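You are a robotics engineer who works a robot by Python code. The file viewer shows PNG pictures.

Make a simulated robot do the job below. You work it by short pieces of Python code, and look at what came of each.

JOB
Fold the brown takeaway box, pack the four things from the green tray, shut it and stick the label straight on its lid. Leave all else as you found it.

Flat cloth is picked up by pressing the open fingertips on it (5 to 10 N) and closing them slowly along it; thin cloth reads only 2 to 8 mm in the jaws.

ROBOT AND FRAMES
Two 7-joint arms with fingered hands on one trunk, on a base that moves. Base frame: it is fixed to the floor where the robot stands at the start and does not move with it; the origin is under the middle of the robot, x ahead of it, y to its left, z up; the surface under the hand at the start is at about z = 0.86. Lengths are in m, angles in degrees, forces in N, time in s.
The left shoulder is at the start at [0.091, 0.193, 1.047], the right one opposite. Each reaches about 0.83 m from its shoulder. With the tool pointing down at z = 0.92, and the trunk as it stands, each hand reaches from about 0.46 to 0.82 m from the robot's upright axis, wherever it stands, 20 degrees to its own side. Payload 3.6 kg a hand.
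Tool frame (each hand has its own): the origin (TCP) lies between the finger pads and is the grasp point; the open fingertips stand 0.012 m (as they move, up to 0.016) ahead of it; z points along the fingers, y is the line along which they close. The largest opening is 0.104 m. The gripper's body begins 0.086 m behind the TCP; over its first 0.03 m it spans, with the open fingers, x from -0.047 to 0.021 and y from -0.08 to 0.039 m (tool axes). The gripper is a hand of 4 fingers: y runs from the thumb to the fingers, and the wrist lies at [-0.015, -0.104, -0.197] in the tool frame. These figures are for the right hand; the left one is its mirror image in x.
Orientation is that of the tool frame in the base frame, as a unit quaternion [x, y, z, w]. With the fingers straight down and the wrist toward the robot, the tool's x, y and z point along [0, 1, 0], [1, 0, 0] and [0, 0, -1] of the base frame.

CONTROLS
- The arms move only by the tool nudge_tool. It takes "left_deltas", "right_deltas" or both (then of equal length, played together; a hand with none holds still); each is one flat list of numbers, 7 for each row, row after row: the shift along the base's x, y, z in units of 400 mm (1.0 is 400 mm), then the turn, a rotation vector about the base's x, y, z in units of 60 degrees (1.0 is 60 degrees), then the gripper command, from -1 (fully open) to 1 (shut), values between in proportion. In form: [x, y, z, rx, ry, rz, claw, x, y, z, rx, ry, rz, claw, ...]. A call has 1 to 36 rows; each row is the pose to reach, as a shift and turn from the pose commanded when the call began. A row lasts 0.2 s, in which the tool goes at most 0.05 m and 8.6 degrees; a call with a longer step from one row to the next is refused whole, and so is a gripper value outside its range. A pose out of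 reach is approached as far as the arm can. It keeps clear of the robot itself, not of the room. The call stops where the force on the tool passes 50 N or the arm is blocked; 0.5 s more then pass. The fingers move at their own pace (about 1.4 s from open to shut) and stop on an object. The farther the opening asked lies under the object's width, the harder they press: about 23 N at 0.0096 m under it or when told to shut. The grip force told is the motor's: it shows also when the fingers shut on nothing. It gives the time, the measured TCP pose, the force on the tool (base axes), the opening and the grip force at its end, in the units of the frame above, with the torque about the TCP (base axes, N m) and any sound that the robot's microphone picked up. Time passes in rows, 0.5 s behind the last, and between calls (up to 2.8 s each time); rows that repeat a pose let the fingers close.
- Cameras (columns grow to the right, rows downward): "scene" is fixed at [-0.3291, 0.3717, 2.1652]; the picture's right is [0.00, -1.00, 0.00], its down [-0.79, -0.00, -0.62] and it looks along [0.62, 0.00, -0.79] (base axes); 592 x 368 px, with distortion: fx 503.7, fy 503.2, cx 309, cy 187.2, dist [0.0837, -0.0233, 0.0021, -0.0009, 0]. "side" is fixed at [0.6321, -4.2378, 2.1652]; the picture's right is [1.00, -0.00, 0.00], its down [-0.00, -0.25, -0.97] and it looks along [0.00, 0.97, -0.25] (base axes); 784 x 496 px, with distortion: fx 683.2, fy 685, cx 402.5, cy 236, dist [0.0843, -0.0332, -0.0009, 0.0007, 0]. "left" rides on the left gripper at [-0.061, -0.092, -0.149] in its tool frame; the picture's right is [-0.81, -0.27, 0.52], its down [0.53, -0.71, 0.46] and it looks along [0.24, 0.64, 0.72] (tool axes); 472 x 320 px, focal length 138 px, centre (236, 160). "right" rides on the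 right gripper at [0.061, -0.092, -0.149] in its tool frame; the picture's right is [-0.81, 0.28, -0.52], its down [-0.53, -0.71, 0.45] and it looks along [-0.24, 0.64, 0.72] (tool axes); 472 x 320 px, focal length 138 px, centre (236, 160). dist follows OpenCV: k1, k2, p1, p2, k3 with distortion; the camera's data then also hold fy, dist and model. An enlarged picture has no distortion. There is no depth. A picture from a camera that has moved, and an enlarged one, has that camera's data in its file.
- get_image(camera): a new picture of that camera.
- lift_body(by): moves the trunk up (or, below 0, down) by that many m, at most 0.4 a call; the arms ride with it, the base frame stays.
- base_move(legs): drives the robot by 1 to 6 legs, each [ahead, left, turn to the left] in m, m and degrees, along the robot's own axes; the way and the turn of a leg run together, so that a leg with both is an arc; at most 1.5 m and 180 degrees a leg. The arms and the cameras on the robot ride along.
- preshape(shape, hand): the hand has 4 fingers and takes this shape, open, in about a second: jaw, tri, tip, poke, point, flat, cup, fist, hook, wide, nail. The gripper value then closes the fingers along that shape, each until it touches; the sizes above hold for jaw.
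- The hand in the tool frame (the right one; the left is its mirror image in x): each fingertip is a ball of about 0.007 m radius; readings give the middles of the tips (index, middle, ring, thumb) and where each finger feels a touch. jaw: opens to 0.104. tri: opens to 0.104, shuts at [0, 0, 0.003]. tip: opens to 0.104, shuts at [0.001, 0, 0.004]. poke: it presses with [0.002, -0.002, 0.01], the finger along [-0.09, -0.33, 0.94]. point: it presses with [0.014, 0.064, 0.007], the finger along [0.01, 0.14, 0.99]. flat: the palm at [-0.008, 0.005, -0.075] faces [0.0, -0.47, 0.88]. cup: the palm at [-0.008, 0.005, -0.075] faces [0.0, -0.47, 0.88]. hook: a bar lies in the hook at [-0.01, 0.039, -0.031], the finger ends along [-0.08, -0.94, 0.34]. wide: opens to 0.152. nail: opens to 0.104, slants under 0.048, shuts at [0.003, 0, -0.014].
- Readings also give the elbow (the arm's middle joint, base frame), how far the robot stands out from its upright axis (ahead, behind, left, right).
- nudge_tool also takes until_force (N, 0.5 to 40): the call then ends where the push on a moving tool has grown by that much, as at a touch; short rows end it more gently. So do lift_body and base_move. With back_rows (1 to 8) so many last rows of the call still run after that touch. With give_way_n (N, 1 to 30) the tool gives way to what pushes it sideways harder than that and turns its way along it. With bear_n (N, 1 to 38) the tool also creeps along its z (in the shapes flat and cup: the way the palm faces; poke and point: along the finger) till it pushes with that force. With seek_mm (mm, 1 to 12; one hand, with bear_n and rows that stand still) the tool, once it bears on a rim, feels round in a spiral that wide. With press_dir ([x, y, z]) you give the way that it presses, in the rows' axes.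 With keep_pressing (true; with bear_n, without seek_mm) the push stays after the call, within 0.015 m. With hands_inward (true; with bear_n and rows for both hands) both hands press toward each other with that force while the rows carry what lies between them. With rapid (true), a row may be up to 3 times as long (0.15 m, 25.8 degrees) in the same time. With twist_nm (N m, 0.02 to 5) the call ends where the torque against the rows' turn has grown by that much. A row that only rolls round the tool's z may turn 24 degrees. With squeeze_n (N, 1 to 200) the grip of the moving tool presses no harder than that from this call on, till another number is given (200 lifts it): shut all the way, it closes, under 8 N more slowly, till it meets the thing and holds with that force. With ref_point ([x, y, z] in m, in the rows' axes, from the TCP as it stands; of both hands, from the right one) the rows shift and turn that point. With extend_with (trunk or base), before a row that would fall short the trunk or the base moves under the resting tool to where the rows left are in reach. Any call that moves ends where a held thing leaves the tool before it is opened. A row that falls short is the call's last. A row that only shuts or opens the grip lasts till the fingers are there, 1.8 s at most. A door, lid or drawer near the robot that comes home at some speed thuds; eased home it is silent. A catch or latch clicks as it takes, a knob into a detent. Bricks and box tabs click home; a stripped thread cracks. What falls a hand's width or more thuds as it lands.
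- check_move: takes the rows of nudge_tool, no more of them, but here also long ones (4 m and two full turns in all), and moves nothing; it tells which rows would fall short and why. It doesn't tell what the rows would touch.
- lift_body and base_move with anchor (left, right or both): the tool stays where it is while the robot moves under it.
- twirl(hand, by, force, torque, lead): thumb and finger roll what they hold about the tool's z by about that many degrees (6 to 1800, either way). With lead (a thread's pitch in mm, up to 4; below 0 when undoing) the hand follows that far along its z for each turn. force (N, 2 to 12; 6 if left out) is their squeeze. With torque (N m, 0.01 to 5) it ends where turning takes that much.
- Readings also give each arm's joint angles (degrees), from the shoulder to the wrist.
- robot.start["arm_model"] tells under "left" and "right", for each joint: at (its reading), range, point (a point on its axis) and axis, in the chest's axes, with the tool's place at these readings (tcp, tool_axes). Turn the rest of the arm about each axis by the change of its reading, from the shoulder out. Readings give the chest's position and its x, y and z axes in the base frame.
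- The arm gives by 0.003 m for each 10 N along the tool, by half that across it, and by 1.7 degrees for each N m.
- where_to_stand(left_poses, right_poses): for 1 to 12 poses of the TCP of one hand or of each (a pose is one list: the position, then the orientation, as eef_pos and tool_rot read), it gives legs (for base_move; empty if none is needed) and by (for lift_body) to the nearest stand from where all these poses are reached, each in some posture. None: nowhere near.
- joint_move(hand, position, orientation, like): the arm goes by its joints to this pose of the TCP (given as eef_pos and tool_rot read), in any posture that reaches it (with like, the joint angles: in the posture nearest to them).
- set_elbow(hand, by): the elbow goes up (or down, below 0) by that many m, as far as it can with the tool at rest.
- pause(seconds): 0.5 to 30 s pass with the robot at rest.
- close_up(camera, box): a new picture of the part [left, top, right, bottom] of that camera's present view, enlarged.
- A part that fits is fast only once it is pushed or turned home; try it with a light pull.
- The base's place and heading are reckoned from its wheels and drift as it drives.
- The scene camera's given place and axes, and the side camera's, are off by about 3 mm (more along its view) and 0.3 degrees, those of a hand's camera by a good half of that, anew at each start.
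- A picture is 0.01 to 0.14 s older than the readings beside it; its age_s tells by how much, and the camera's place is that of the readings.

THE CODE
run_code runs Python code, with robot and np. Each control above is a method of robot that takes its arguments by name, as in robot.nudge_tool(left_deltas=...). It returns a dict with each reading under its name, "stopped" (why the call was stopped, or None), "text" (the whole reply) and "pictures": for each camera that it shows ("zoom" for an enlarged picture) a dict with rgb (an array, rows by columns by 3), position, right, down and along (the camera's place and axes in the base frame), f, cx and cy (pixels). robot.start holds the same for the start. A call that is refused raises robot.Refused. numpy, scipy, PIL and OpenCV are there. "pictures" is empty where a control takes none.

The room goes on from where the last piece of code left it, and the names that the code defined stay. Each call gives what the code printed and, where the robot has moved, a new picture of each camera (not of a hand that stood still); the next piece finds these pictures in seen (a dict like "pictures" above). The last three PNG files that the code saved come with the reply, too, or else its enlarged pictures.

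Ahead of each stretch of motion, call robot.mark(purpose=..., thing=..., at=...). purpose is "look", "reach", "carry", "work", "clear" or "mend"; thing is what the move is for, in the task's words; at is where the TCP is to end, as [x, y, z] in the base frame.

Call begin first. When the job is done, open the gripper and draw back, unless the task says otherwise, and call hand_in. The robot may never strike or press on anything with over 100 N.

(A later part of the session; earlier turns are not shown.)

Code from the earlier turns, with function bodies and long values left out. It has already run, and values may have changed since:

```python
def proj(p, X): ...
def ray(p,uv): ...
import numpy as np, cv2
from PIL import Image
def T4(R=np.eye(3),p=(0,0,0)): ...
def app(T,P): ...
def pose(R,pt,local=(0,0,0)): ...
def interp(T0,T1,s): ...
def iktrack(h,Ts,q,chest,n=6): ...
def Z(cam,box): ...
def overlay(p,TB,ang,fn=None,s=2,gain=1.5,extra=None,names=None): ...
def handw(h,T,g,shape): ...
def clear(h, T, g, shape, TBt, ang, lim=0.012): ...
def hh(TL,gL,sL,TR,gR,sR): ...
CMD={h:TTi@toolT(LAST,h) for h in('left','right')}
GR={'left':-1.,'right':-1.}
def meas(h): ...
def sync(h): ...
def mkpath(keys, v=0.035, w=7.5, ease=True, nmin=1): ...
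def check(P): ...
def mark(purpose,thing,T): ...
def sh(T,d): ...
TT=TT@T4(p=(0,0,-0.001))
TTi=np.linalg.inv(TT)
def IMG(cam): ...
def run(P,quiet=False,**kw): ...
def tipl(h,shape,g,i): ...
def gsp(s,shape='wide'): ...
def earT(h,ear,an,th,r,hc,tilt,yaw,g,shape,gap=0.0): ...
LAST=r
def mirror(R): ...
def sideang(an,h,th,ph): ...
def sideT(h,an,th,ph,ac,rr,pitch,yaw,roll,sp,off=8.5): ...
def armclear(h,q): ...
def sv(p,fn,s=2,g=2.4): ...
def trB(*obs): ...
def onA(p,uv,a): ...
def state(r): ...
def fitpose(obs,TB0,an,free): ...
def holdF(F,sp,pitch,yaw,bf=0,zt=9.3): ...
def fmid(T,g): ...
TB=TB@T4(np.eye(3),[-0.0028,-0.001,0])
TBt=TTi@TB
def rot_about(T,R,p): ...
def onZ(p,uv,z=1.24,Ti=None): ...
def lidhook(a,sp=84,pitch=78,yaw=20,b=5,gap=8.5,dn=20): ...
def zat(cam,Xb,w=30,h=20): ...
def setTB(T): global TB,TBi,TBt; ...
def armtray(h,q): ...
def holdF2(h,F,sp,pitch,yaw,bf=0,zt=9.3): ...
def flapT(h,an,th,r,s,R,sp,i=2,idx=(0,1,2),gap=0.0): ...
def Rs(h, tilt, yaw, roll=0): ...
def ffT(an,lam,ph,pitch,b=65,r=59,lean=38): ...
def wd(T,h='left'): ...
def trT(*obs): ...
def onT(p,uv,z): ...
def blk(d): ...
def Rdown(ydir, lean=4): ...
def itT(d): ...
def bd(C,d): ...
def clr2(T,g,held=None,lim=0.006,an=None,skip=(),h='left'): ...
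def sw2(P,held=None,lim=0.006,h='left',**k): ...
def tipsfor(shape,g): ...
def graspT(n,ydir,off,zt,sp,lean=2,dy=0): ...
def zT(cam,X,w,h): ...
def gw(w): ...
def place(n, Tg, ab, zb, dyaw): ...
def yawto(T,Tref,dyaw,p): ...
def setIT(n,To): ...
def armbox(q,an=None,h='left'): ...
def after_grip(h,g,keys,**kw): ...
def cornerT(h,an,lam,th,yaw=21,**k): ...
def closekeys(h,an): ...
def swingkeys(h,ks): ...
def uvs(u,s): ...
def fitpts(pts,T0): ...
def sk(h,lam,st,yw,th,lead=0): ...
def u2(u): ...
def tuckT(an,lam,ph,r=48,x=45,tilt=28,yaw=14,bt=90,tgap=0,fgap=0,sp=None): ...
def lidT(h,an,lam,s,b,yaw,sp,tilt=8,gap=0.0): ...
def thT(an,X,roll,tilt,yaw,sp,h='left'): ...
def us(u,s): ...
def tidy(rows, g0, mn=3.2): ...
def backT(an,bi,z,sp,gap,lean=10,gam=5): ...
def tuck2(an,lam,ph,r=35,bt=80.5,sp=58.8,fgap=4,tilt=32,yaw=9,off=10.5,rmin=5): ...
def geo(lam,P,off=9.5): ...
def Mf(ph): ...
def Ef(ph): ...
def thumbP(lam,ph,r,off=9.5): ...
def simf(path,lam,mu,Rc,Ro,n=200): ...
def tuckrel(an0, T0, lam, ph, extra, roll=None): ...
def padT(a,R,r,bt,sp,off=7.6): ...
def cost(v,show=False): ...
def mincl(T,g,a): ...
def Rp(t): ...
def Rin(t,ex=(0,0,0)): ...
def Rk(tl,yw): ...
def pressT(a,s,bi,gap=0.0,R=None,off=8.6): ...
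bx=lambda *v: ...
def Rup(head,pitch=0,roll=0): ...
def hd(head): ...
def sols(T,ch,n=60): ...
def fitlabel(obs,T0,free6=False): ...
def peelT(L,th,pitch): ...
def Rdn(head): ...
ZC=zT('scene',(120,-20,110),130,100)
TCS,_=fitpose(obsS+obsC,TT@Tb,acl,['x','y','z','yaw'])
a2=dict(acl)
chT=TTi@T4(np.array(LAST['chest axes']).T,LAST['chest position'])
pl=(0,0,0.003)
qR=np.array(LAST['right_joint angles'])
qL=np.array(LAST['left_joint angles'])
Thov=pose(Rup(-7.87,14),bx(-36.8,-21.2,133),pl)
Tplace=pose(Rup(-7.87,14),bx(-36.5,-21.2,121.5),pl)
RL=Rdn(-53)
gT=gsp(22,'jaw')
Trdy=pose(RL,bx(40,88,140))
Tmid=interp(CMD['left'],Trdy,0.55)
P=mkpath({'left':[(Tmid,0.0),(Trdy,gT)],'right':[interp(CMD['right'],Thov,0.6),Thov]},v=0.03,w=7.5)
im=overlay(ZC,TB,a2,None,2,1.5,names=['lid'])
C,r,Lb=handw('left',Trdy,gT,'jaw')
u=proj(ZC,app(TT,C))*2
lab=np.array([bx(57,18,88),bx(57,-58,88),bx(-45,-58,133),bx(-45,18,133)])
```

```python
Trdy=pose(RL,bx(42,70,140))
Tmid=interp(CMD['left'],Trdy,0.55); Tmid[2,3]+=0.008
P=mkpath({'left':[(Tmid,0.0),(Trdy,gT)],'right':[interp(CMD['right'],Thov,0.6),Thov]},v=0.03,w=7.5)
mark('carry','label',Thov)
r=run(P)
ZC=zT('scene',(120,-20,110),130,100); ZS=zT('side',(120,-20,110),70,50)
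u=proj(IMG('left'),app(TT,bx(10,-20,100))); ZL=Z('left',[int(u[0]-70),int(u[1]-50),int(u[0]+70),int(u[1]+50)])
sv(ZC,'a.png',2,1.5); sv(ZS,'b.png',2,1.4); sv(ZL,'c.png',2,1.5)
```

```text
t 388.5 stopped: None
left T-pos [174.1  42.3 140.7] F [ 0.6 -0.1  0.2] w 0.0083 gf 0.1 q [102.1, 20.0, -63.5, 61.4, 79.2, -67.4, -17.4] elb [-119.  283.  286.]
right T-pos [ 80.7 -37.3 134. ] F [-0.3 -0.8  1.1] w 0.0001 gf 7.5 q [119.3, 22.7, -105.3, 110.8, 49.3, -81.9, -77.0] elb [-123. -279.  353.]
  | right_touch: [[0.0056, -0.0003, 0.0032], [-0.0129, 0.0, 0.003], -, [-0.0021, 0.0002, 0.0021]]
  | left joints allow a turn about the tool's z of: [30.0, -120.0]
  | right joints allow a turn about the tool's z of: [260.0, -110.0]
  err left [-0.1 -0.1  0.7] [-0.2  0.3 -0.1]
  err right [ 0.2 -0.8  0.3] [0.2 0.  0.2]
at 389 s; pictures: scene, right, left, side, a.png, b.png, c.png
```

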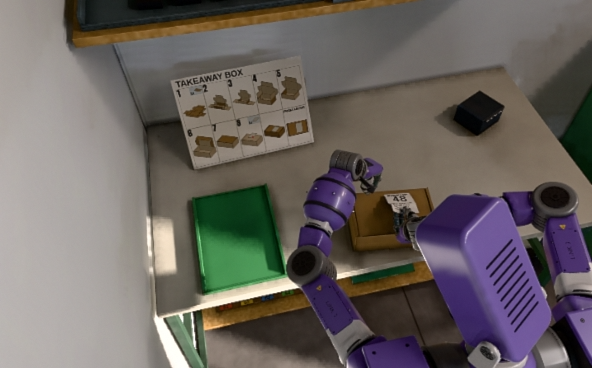

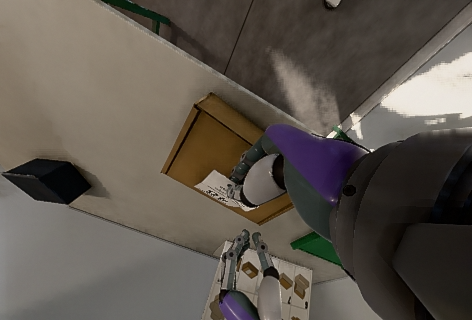

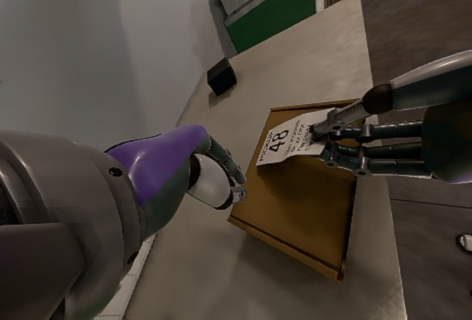

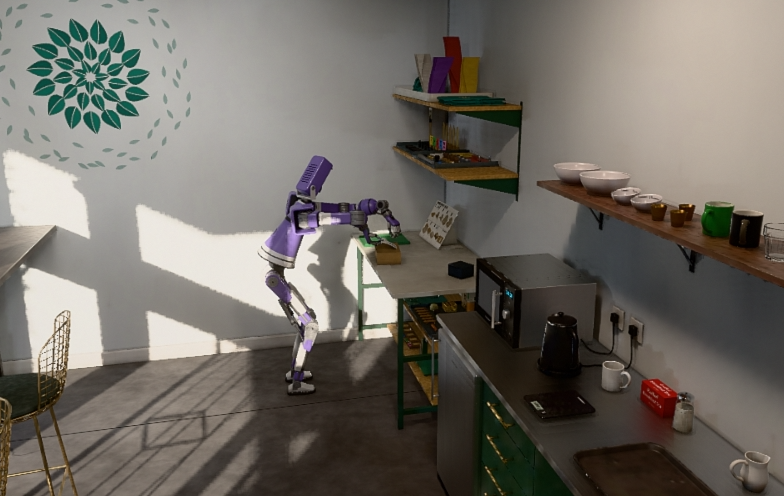

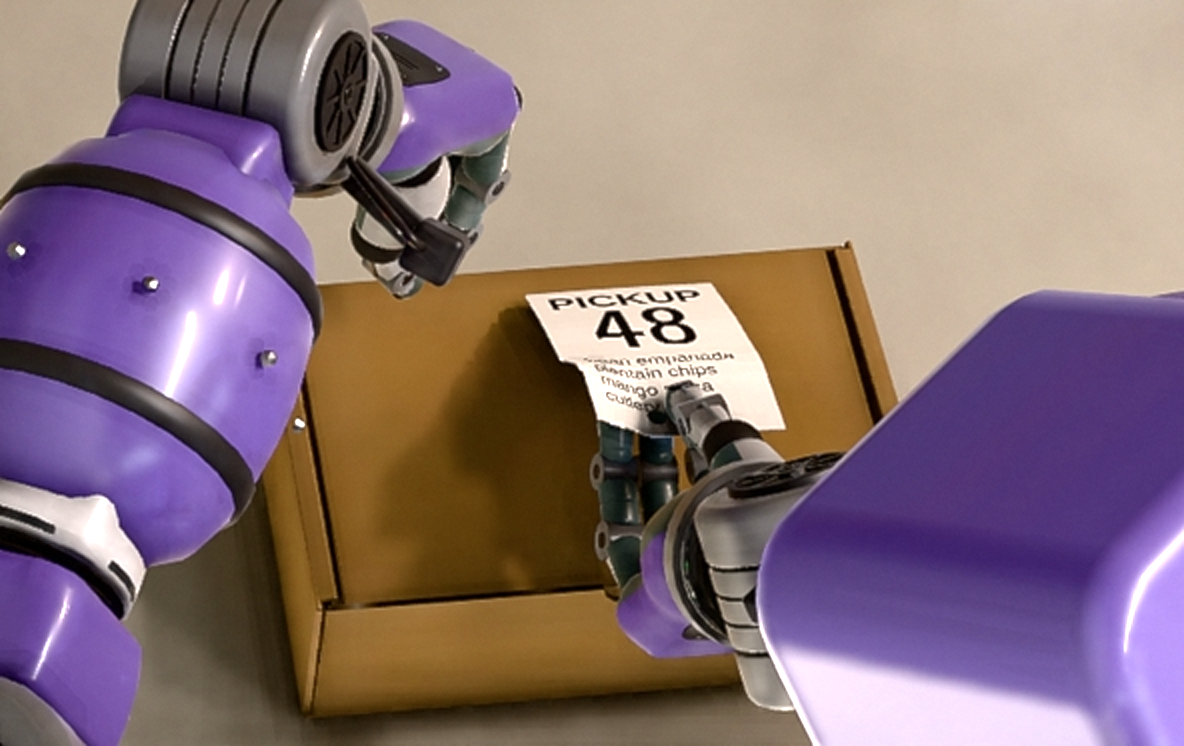

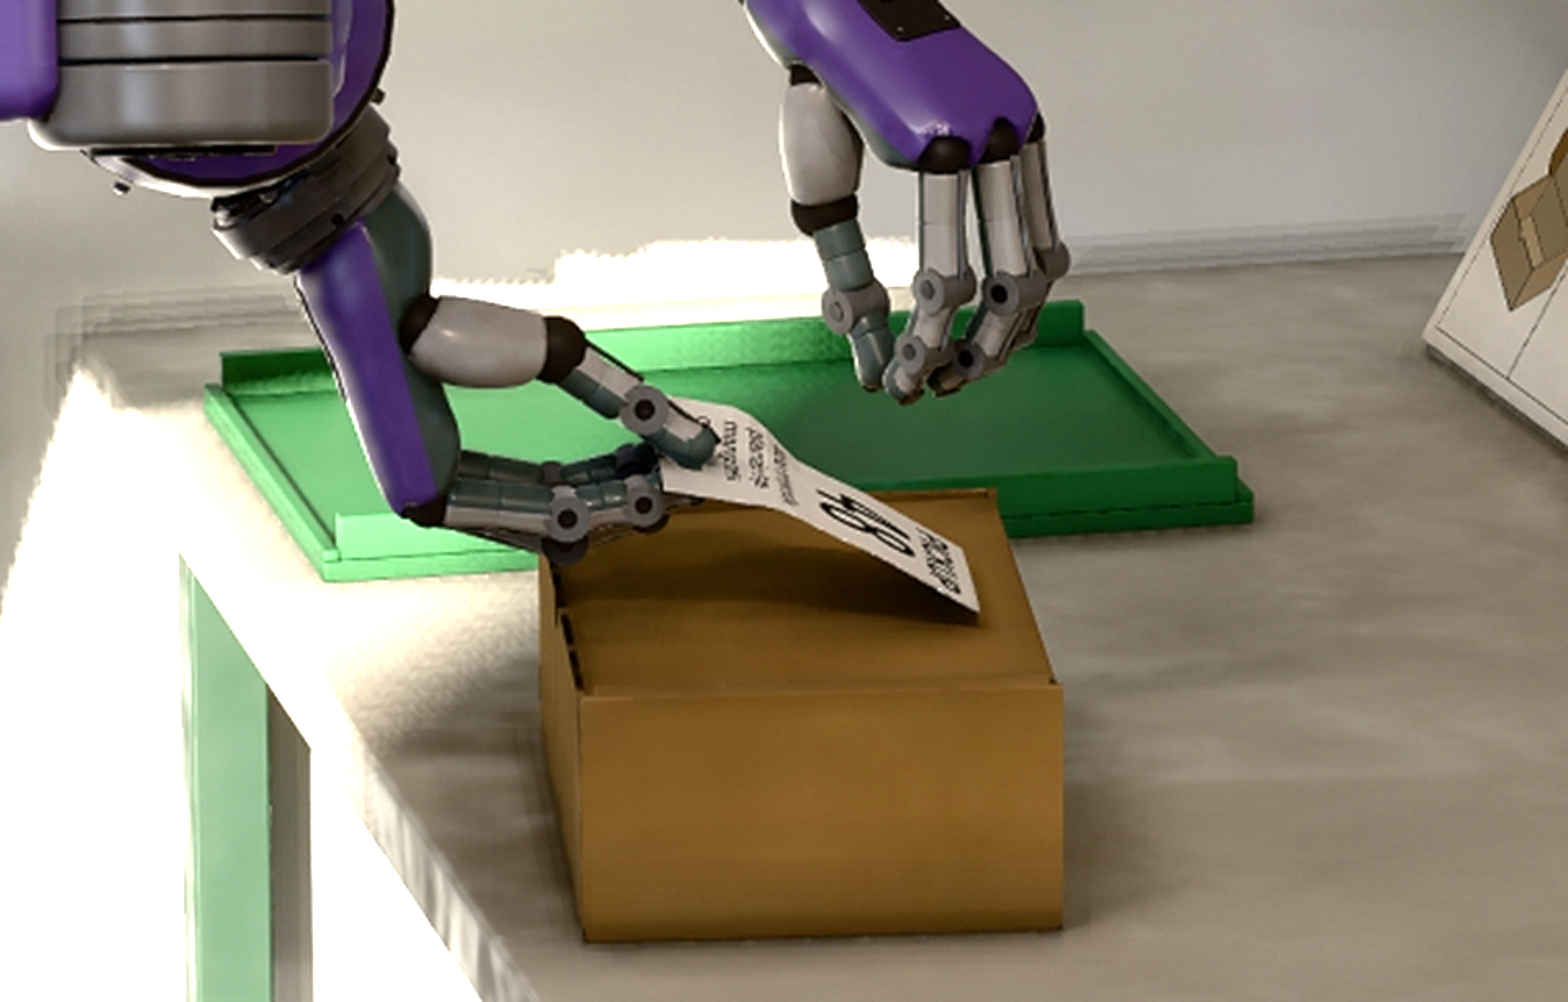

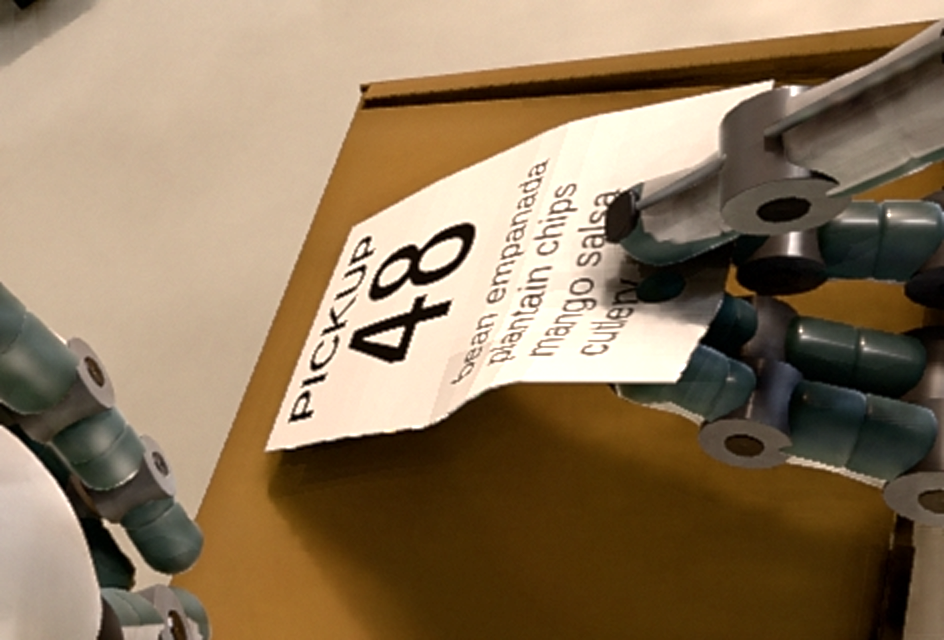

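```python
Bc=np.linalg.inv(TTi@TCS); Bh=np.linalg.inv(TBt)
def inB(X,B): return (app(B,np.array(X)/1e3)*1e3).round(1)
TLc=trT((ZC,(526,294)),(ZS,(963,549))); TRc=trT((ZC,(711,282)),(ZS,(979,613))); BRc=trT((ZC,(786,429)),(ZS,(663,490)))
for n,x in (('TL',TLc),('TR',TRc),('BR',BRc)): print(n,x,inB(x[0],Bc))
d=inB(TLc[0],Bc)-inB(TRc[0],Bc); print('far edge yaw',-np.degrees(np.arctan2(d[0],d[1])))
d=inB(TRc[0],Bc)-inB(BRc[0],Bc); print('right edge yaw',np.degrees(np.arctan2(d[1],d[0])))
# left camera, same heights
def onz(p,uv,z):
    o,d=ray(p,(np.array(uv)+0.5)/2-0.5); o=app(TTi,o); d=TTi[:3,:3]@d; return (o+d*(z/1e3-o[2])/d[2])*1e3
a=inB(onz(ZL,(265,450),TLc[0][2]),Bh); b=inB(onz(ZL,(353,226),TRc[0][2]),Bh); c=inB(onz(ZL,(774,81),BRc[0][2]),Bh); print(a,b,c,-np.degrees(np.arctan2(a[0]-b[0],a[1]-b[1])))
e1=inB(onz(ZL,(358,107),82),Bh); e2=inB(onz(ZL,(203,505),82),Bh); print('lid back edge',e1,e2,-np.degrees(np.arctan2(e2[0]-e1[0],e2[1]-e1[1])))
print(inB(onz(ZL,(361,86),83.5),Bh))
e1=inB(onz(ZC,(826,249),82),Bc); e2=inB(onz(ZC,(322,283),82),Bc); print('lid back edge scene',e1,e2,-np.degrees(np.arctan2(e2[0]-e1[0],e2[1]-e1[1])))
print(LAST['left_fingertips'])
```

```text
TL (array([179.6, -13.6,  91.3]), array([0., 0.])) [57.1 17.7 90.6]
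TR (array([167.9, -88.3,  90.6]), array([0.4, 0.4])) [ 56.4 -57.9  89.9]
BR (array([ 65.6, -73.5, 134.6]), array([0.2, 0.2])) [-47.  -58.1 133.9]
far edge yaw -0.5305013166738125
right edge yaw 0.11082341984578822
[58.9 19.  91.3] [ 58.3 -56.8  90.6] [-45.1 -57.5 134.6] -0.45351912595797
lid back edge [  78.3 -112.4   82. ] [77.7 35.8 82. ] 0.23196545129820303
[  79.3 -120.3   83.5]
lid back edge scene [  75.5 -110.9   81.3] [77.1 96.9 81.3] -0.4411522408676771
[[-0.0059, 0.01, 0.0033], [0.0108, 0.011, 0.004], [0.0276, 0.0113, 0.0003], [0.0007, -0.01, 0.002]]
at 389 s; pictures: none, as the robot has not moved
```

```python
Tplace=pose(Rup(-7.8,14),bx(-35.6,-21.2,122),pl)
Ta=pose(RL,bx(40,10,128)); Tb_=pose(RL,bx(39,-20,106))
P=mkpath({'left':[Ta,Tb_],'right':[sh(Tplace,(0,0,0.001)),Tplace]},v=0.02)
for (TL_,gl),(TR_,gr) in zip(P['left'],P['right']): print(hh(TL_,gl,'jaw',TR_,gr,'jaw'),clear('right',TR_,gr,'jaw',TBt,a2,0.006),end=' | ')
mark('carry','label',Tplace)
r=run(P)
Tt=pose(RL,bx(39,-20,89))
mark('work','label',Tt)
r=run(mkpath({'left':[Tt]},v=0.003,ease=False),until_force=4)
sync('left'); print(inB(meas('left')[:3,3]*1e3,Bh))
ZC=zT('scene',(120,-20,110),130,100); ZS=zT('side',(120,-20,110),70,50)
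u=proj(IMG('left'),app(TT,bx(10,-20,100))); ZL=Z('left',[int(u[0]-80),int(u[1]-55),int(u[0]+80),int(u[1]+55)])
sv(ZC,'a.png',2,1.5); sv(ZS,'b.png',2,1.4); sv(ZL,'c.png',2,1.5)
```

```text
81(tip0,tip2)  | 71(tht,tip2)  | 62(tht,tip2) F:mid+5 F:prox+5 | 55(thm,tht) F:mid+4 F:prox+4 | 46(thm,tht) F:mid+3 F:prox+3 | 43(thm,tht) F:mid+3 F:prox+3 | t 390.2 stopped: None
left T-pos [158.2 -45.5 106. ] F [0.7 0.  0.2] w 0.0074 gf 0.0 q [100.8, 10.5, -68.3, 59.5, 73.6, -62.0, -8.8] elb [-116.  233.  272.]
right T-pos [ 83.8 -36.8 123.3] F [ 0.9  0.3 -0.5] w 0.0001 gf 7.9 q [118.3, 22.3, -106.0, 110.0, 48.1, -81.3, -76.7] elb [-124. -278.  345.]
  | right_touch: [[0.0049, -0.0006, 0.0031], [-0.0118, 0.0007, 0.0037], -, [-0.0008, -0.0006, 0.0015]]
  | left joints allow a turn about the tool's z of: [30.0, -50.0]
  | right joints allow a turn about the tool's z of: [260.0, -110.0]
  err left [-0.5  0.7 -0. ] [-0.2  0.3 -0.1]
  err right [ 2.1 -0.2  0.6] [0.2 0.  0.1]
t 392.0 stopped: stopped in row 6 (left hand): the force on the tool changed by as much as was asked; the commanded pose now lies on the row's line, as far along as the tool got
left T-pos [159.8 -46.2  95.7] F [-0.2  0.4  1.1] w 0.0074 gf 0.1 q [99.6, 10.4, -68.3, 59.2, 73.0, -61.0, -9.3] elb [-115.  229.  268.]
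  | left_touch: [-, -, -, [-0.0032, -0.0151, 0.0124]]
  | right_touch: [[0.0053, 0.0002, 0.0041], [-0.0119, 0.0006, 0.0037], -, [-0.0013, -0.0007, 0.0017]]
  | left joints allow a turn about the tool's z of: [30.0, -40.0]
  | stopped in row 6 (left hand): the force on the tool changed by as much as was asked; the commanded pose now lies on the row's line, as far along as the tool got
  err left [1.2 0.  6.7] [-0.2  0.3 -0.1]
[ 40.2 -19.8  95.7]
at 392 s; pictures: scene, right, left, side, a.png, b.png, c.png
```

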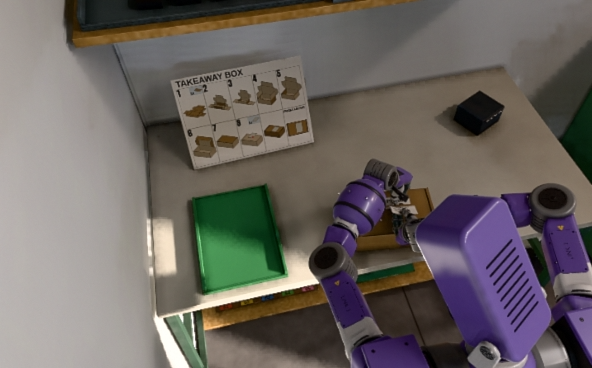

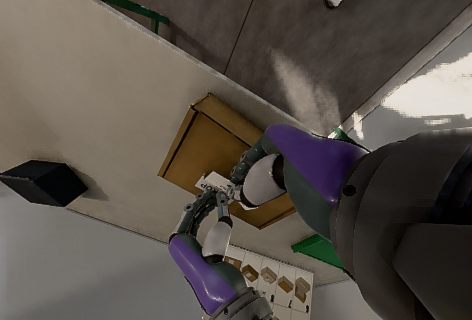

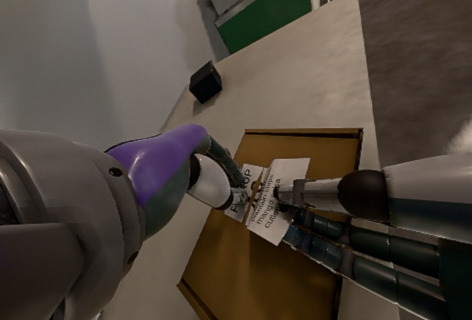

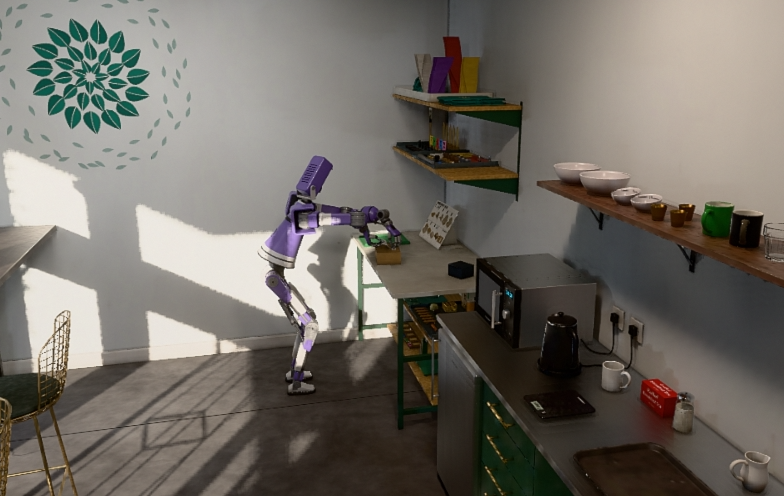

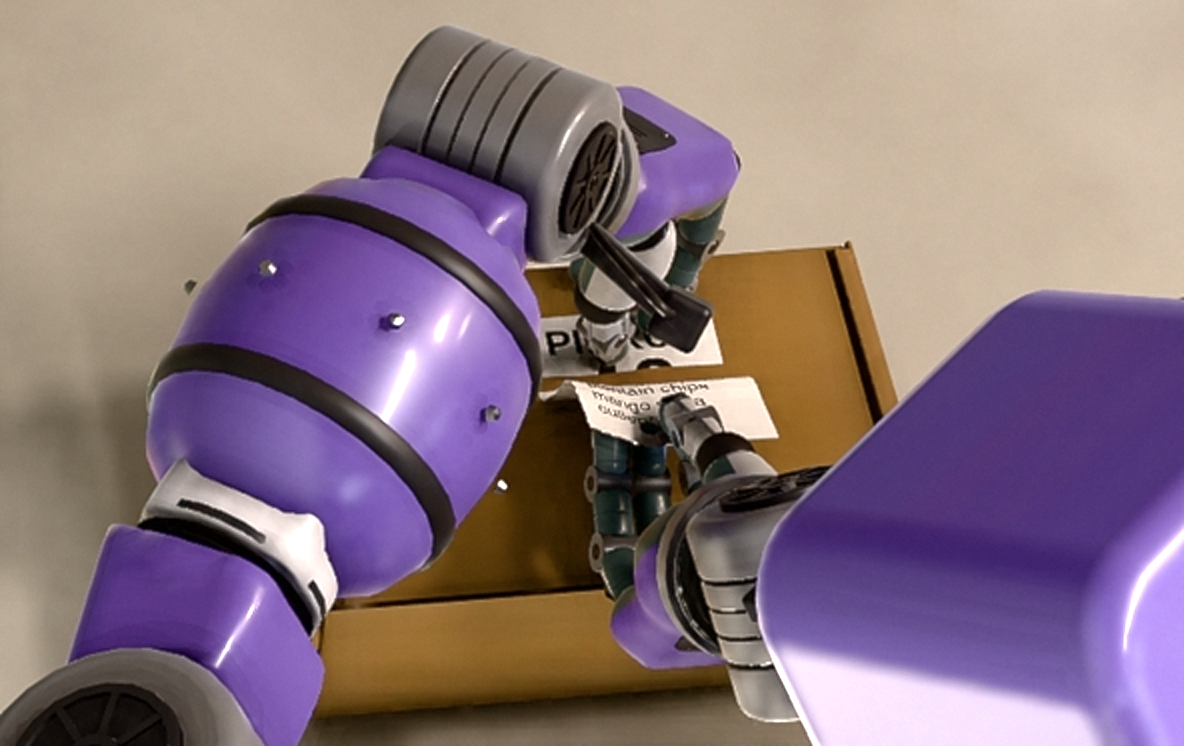

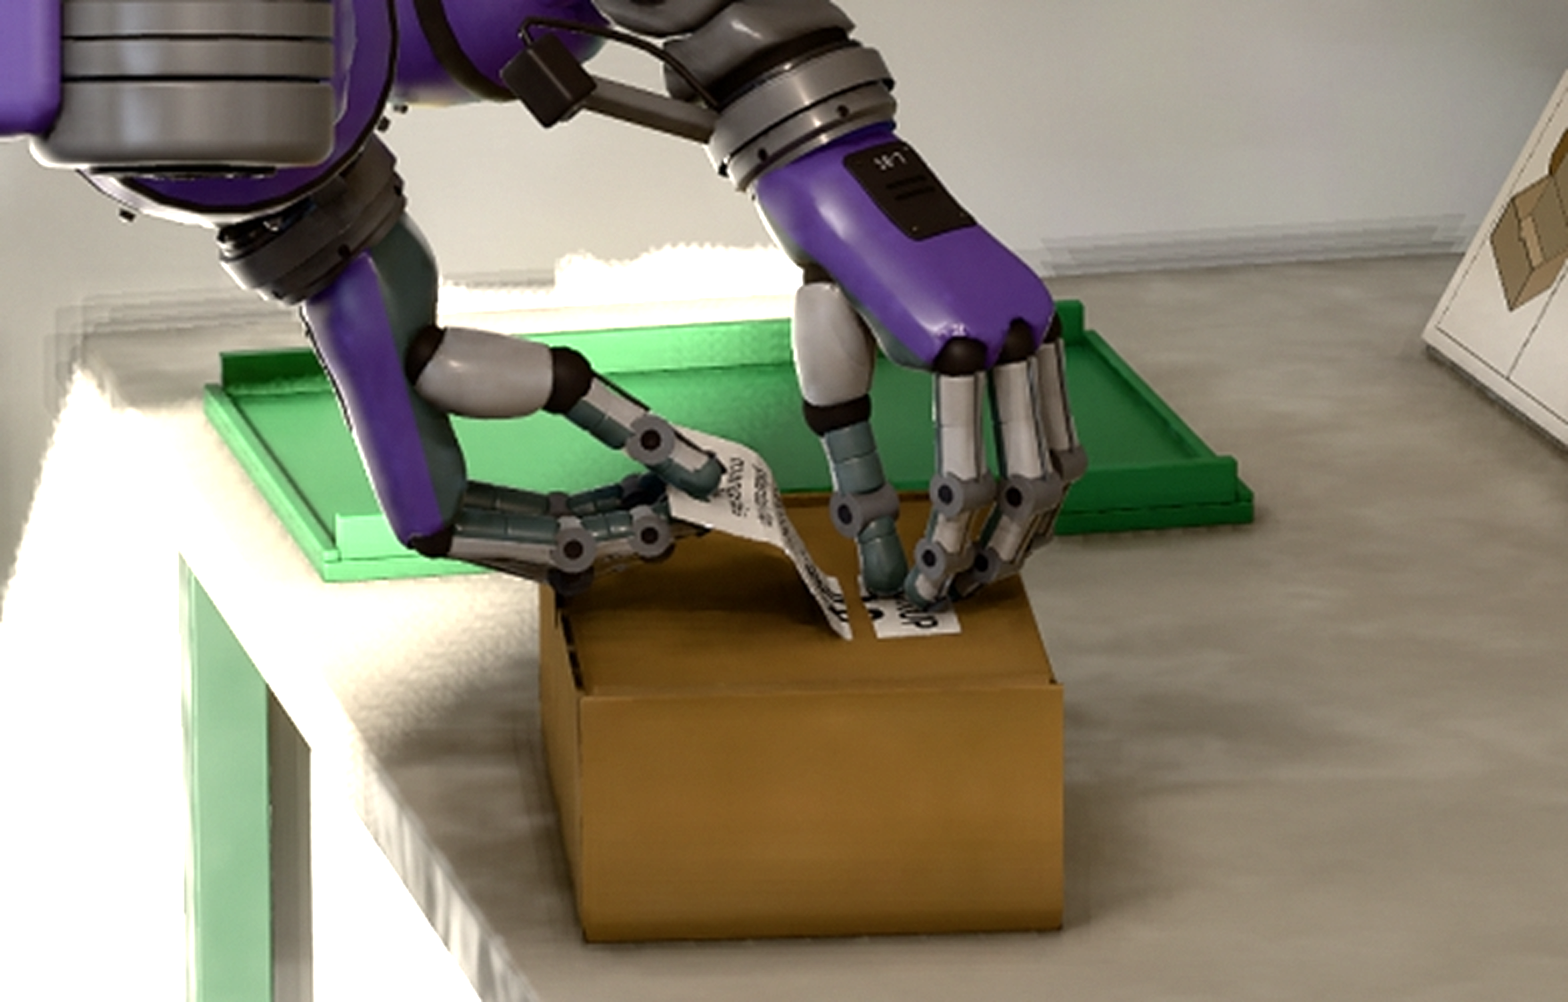

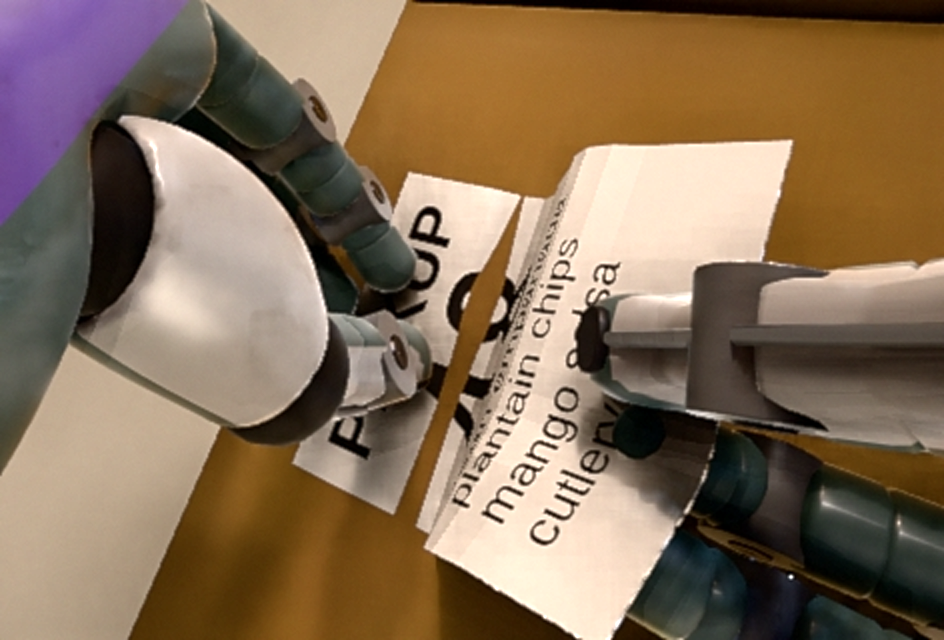

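```python
a=inB(onz(ZL,(292,463),82),Bh); b=inB(onz(ZL,(408,173),82),Bh); print('TL',a,'TR',b,-np.degrees(np.arctan2(a[0]-b[0],a[1]-b[1])))
c=inB(onz(ZL,(393,514),81.3),Bh); d=inB(onz(ZL,(520,196),81.3),Bh); print(c,d, np.degrees(np.arctan2(a[1]-c[1],a[0]-c[0])),np.degrees(np.arctan2(b[1]-d[1],b[0]-d[0])))
print(inB(onz(ZL,(415,526),81.3),Bh),inB(onz(ZL,(524,197),81.3),Bh))
e1=inB(onz(ZL,(406,3),82),Bh); e2=inB(onz(ZL,(131,637),82),Bh); print('lid back edge',e1,e2,-np.degrees(np.arctan2(e2[0]-e1[0],e2[1]-e1[1])))
print(inB(trT((ZL,(408,173)),(ZS,(960,632)))[0],Bh))
print(LAST['text'])
u=proj(IMG('left'),app(TT,bx(15,-20,84))); Z1=Z('left',[int(u[0]-45),int(u[1]-32),int(u[0]+45),int(u[1]+32)]); sv(Z1,'a.png',2,1.3)
u=proj(IMG('right'),app(TT,bx(15,-30,90))); Z2=Z('right',[int(u[0]-40),int(u[1]-28),int(u[0]+40),int(u[1]+28)]); sv(Z2,'b.png',2,1.3)
Z3=zT('side',(130,-40,100),36,24); sv(Z3,'c.png',1.5,1.3)
```

```text
TL [52.6 21.6 82. ] TR [ 53.5 -55.5  82. ] 0.668791952968664
[23.1 21.4 81.3] [ 20.5 -55.1  81.3] 0.3884400114800545 -0.6944602875497722
[17.3 21.5 81.3] [ 19.4 -55.1  81.3]
lid back edge [  78.5 -109.2   82. ] [77.2 72.6 82. ] 0.40969881118747137
[ 49.7 -54.6  83.7]
time_s: 392.0
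left_eef_pos: [0.5731, 0.1245, 0.9567]
left_tool_rot: [0.904, 0.428, -0.003, 0.001]
left_wrist_force: [-0.3, 0.3, 1.1]
left_ft_torque: [0.02, 0.0, 0.01]
left_grip_width: 0.0074
left_gripper_force: 0.1
left_shape: jaw
left_fingertips: [[-0.0068, 0.0097, 0.0032], [0.0108, 0.011, 0.004], [0.0276, 0.0113, 0.0003], [-0.0003, -0.0119, 0.003]]
left_touch: [-, -, -, [-0.0032, -0.0151, 0.0124]]
left_joint angles: [99.6, 10.4, -68.3, 59.2, 73.0, -61.0, -9.3]
left_elbow: [0.2408, 0.3265, 1.1285]
right_eef_pos: [0.4971, 0.1155, 0.9842]
right_tool_rot: [0.585, -0.528, 0.411, -0.458]
right_wrist_force: [-0.4, 0.0, -0.8]
right_ft_torque: [0.0, -0.05, -0.04]
right_grip_width: 0.0002
right_gripper_force: 8.1
right_shape: jaw
right_fingertips: [[0.0052, 0.0049, 0.0033], [-0.0125, 0.0051, 0.0034], [-0.0272, 0.0008, 0.0007], [-0.0009, -0.0062, 0.0019]]
right_touch: [[0.0053, 0.0002, 0.0041], [-0.0119, 0.0006, 0.0037], -, [-0.0013, -0.0007, 0.0017]]
right_joint angles: [118.3, 22.3, -106.0, 110.0, 48.1, -81.3, -76.8]
right_elbow: [0.353, -0.1679, 1.2064]
left joints allow a turn about the tool's z of: [30.0, -40.0]
trunk travel left (down, up): [-0.432, 0.104]
robot x, y, heading: [-0.0659, 0.0295, 13.3]
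stands out: [0.7, 0.26, 0.3, 0.348]
chest position: [-0.0196, 0.0387, 1.2103]
chest axes: [[0.8801, 0.2078, -0.4269], [-0.2298, 0.9732, 0.0], [0.4155, 0.0981, 0.9043]]
stopped in row 6 (left hand): the force on the tool changed by as much as was asked; the commanded pose now lies on the row's line, as far along as the tool got
at 392 s; pictures: a.png, b.png, c.png
```

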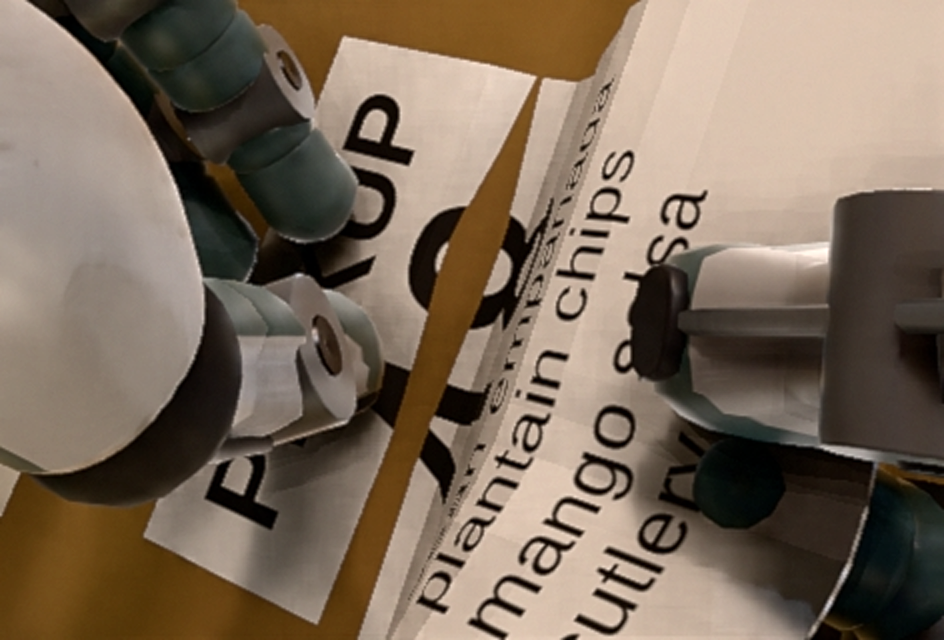

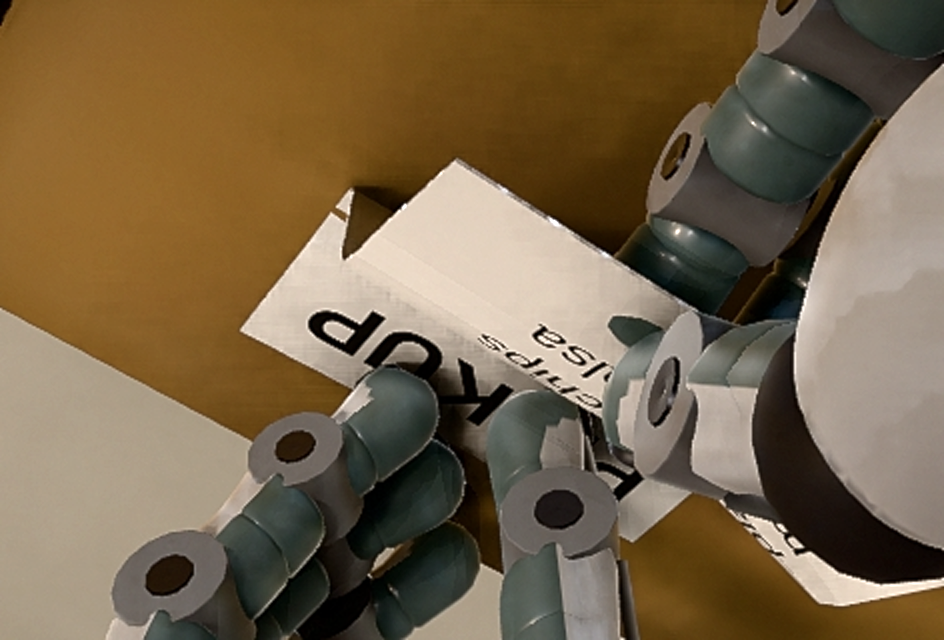

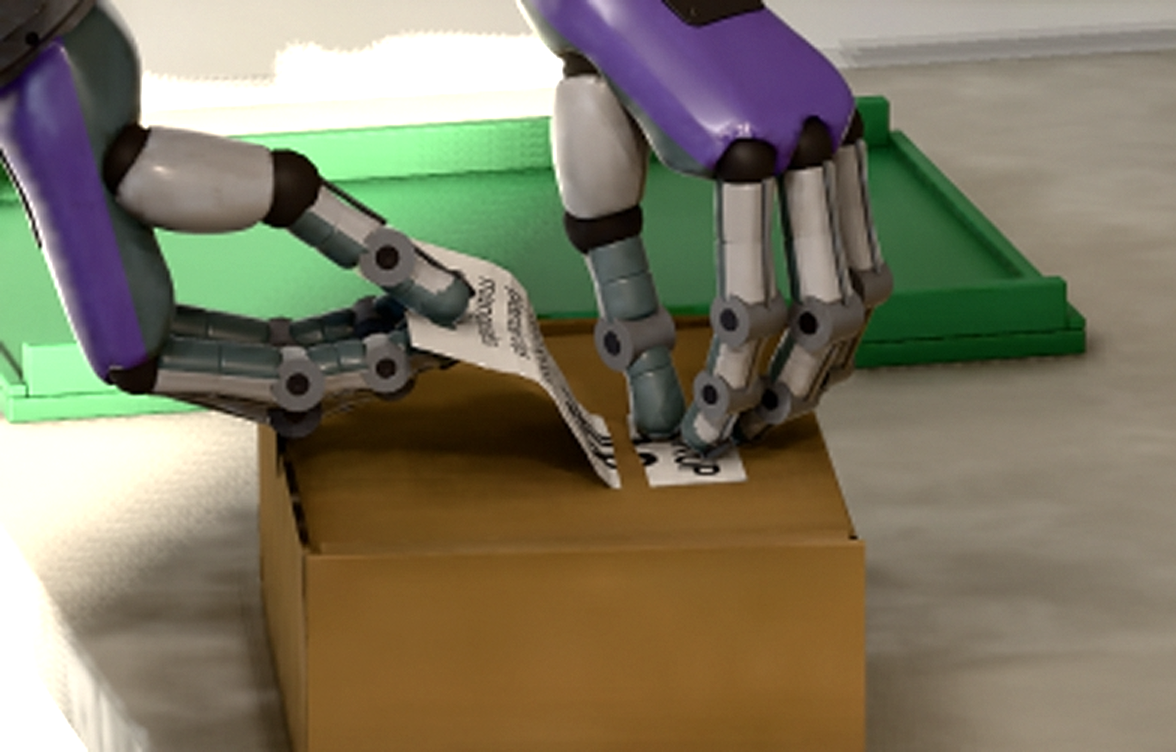

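```python
chT=TTi@T4(np.array(LAST['chest axes']).T,LAST['chest position']); qR=np.array(LAST['right_joint angles']); qL=np.array(LAST['left_joint angles'])
R14=CMD['right'][:3,:3]
g10=gsp(27,'jaw')
T1=pose(R14,bx(-38,-21.2,126),pl); T2=pose(R14,bx(-90,-21.2,128),pl)
T3=pose(Rup(-4,14,-10),bx(-95,-80,150),pl)
for roll,hdg,pt in ((0,-8,(-70,-200,180)),(-30,0,(-70,-210,180)),(-45,5,(-60,-220,190)),(30,0,(-70,-210,180))):
    T4_=pose(Rup(hdg,14,roll),bx(*pt),pl)
    o=iktrack('right',[T1,T2,interp(T2,T4_,0.4),T4_],qR,chT,8)
    print(roll,[ (x[0].round(0).tolist(),round(float(x[1]),4)) for x in o[1:]],(o[-1][2]*1e3).round(0))
    print('  hh',[hh(pose(RL,bx(*p)),gT,'jaw',T4_,0,'jaw') for p in ((-45,-20,92),(-45,-42,92),(40,-42,95))])
print(clear('right',T1,g10,'jaw',TBt,a2,0.012),'|',clear('right',T2,g10,'jaw',TBt,a2,0.02))
```

```text
0 [([119.0, 21.0, -106.0, 121.0, 48.0, -89.0, -68.0], 0.0001), ([123.0, 36.0, -107.0, 129.0, 48.0, -86.0, -74.0], 0.0), ([129.0, 60.0, -108.0, 136.0, 51.0, -78.0, -90.0], 0.0)] [[-419. -113.  341.]
 [-420. -181.  341.]
 [-374. -262.  352.]
 [-243. -437.  376.]
 [-191. -357.  361.]
 [-140. -171.  330.]
 [-105. -176.  287.]]
  hh ['114(prox,tip2)', '94(prox,tip2)', '150(prox,tip2)']
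-30 [([119.0, 21.0, -106.0, 121.0, 48.0, -89.0, -68.0], 0.0001), ([125.0, 33.0, -111.0, 129.0, 49.0, -89.0, -82.0], 0.0), ([137.0, 53.0, -121.0, 137.0, 45.0, -87.0, -109.0], 0.0)] [[-419. -113.  341.]
 [-420. -181.  341.]
 [-368. -256.  361.]
 [-224. -418.  402.]
 [-181. -337.  372.]
 [-150. -154.  309.]
 [-114. -171.  270.]]
  hh ['131(prox,tht)', '111(prox,tht)', '152(prox,tht)']
-45 [([119.0, 21.0, -106.0, 121.0, 48.0, -89.0, -68.0], 0.0001), ([127.0, 32.0, -113.0, 129.0, 49.0, -91.0, -86.0], 0.0), ([141.0, 52.0, -129.0, 138.0, 38.0, -89.0, -121.0], 0.0)] [[-419. -113.  341.]
 [-420. -181.  341.]
 [-369. -256.  366.]
 [-227. -416.  416.]
 [-184. -339.  378.]
 [-153. -162.  300.]
 [-114. -182.  266.]]
  hh ['134(prox,tht)', '114(prox,tht)', '151(prox,tht)']
30 [([119.0, 21.0, -106.0, 121.0, 48.0, -89.0, -68.0], 0.0001), ([120.0, 44.0, -104.0, 133.0, 45.0, -77.0, -72.0], 0.0), ([123.0, 78.0, -103.0, 135.0, 58.0, -48.0, -93.0], 0.0001)] [[-419. -113.  341.]
 [-420. -181.  341.]
 [-401. -273.  343.]
 [-330. -481.  347.]
 [-255. -421.  339.]
 [-146. -258.  323.]
 [-111. -242.  285.]]
  hh ['112(prox,tip2)', '92(prox,tip2)', '148(prox,tip2)']
F:mid+4 F:prox+4 lF:mid+9 lF:prox+9 lid:mid+9 lid:prox+9 | 
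at 392 s; pictures: none, as the robot has not moved
```

```python
mark('work','label',CMD['left'])
r=run({'left':[(CMD['left'],GR['left'])]*4},bear_n=7,keep_pressing=True)
mark('clear','label',T2)
P={'right':[(pose(R14,bx(-35.6,-21.2,125),pl),g10)]}
P['right']+= [(pose(R14,bx(a_,-21.2,z_),pl),g10) for a_,z_ in ((-38,126),(-43,126.5),(-50,127),(-58,127),(-66,127),(-74,127),(-82,127.5),(-90,128))]
r=run(P,until_force=4)
print([l for l in r['text'].split('\n') if 'force' in l or 'touch' in l or 'heard' in l or 'sound' in l])
ZC=zT('scene',(120,-20,110),130,100); ZS=zT('side',(100,-20,110),70,50)
u=proj(IMG('left'),app(TT,bx(-10,-20,90))); ZL=Z('left',[int(u[0]-80),int(u[1]-55),int(u[0]+80),int(u[1]+55)])
sv(ZC,'a.png',2,1.5); sv(ZS,'b.png',1.5,1.4); sv(ZL,'c.png',2,1.5)
```

```text
t 393.3 stopped: None
left T-pos [159.  -46.7  94.2] F [1.4 0.3 6.5] w 0.0091 gf 0.1 q [99.4, 10.4, -68.3, 59.2, 72.8, -60.6, -9.4] elb [-115.  231.  266.]
  | left_mean force: [-0.05, -0.11, 5.76]
  | left_still pressing with: 7
  | left_touch: [[-0.009, 0.0109, 0.0126], [0.0081, 0.0069, 0.0109], -, -]
  | right_mean force: [0.31, 0.0, -0.8]
  | right_touch: [[0.0053, -0.0002, 0.0036], [-0.0115, -0.0001, 0.004], -, [-0.0012, 0.0007, 0.0024]]
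  | left joints allow a turn about the tool's z of: [30.0, -40.0]
  err left [-0.8 -0.5 -1.5] [-0.1 -0.1  0. ]
t 395.1 stopped: stopped in row 5 (right hand): the force on the tool changed by as much as was asked; the commanded pose now lies on the row's line, as far along as the tool got
right T-pos [ 70.1 -34.7 127.1] F [ 0.5 -0.3 -1.1] w 0.0117 gf 0.0 q [118.5, 22.4, -105.6, 112.6, 48.2, -83.2, -75.1] elb [-121. -277.  349.]
  | left_still pressing with: 7
  | left_touch: [[-0.0065, 0.012, 0.0127], [0.0111, 0.0086, 0.0121], -, [-0.0029, -0.0166, 0.0121]]
  | right_touch: [[0.0051, 0.0052, 0.0048], -, -, -]
  | right joints allow a turn about the tool's z of: [270.0, -110.0]
  | stopped in row 5 (right hand): the force on the tool changed by as much as was asked; the commanded pose now lies on the row's line, as far along as the tool got
  err right [42.3 -5.6 -1.6] [ 0.2  0.  -0. ]
['left_wrist_force: [-1.9, 0.1, 7.8]', 'left_gripper_force: 0.0', 'left_touch: [[-0.0065, 0.012, 0.0127], [0.0111, 0.0086, 0.0121], -, [-0.0029, -0.0166, 0.0121]]', 'right_wrist_force: [0.6, -0.2, -1.1]', 'right_gripper_force: 0.0', 'right_touch: [[0.0051, 0.0052, 0.0048], -, -, -]', "stopped in row 5 (right hand): the force on the tool changed by as much as was asked; the commanded pose now lies on the row's line, as far along as the tool got"]
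at 395 s; pictures: scene, right, side, a.png, b.png, c.png
```

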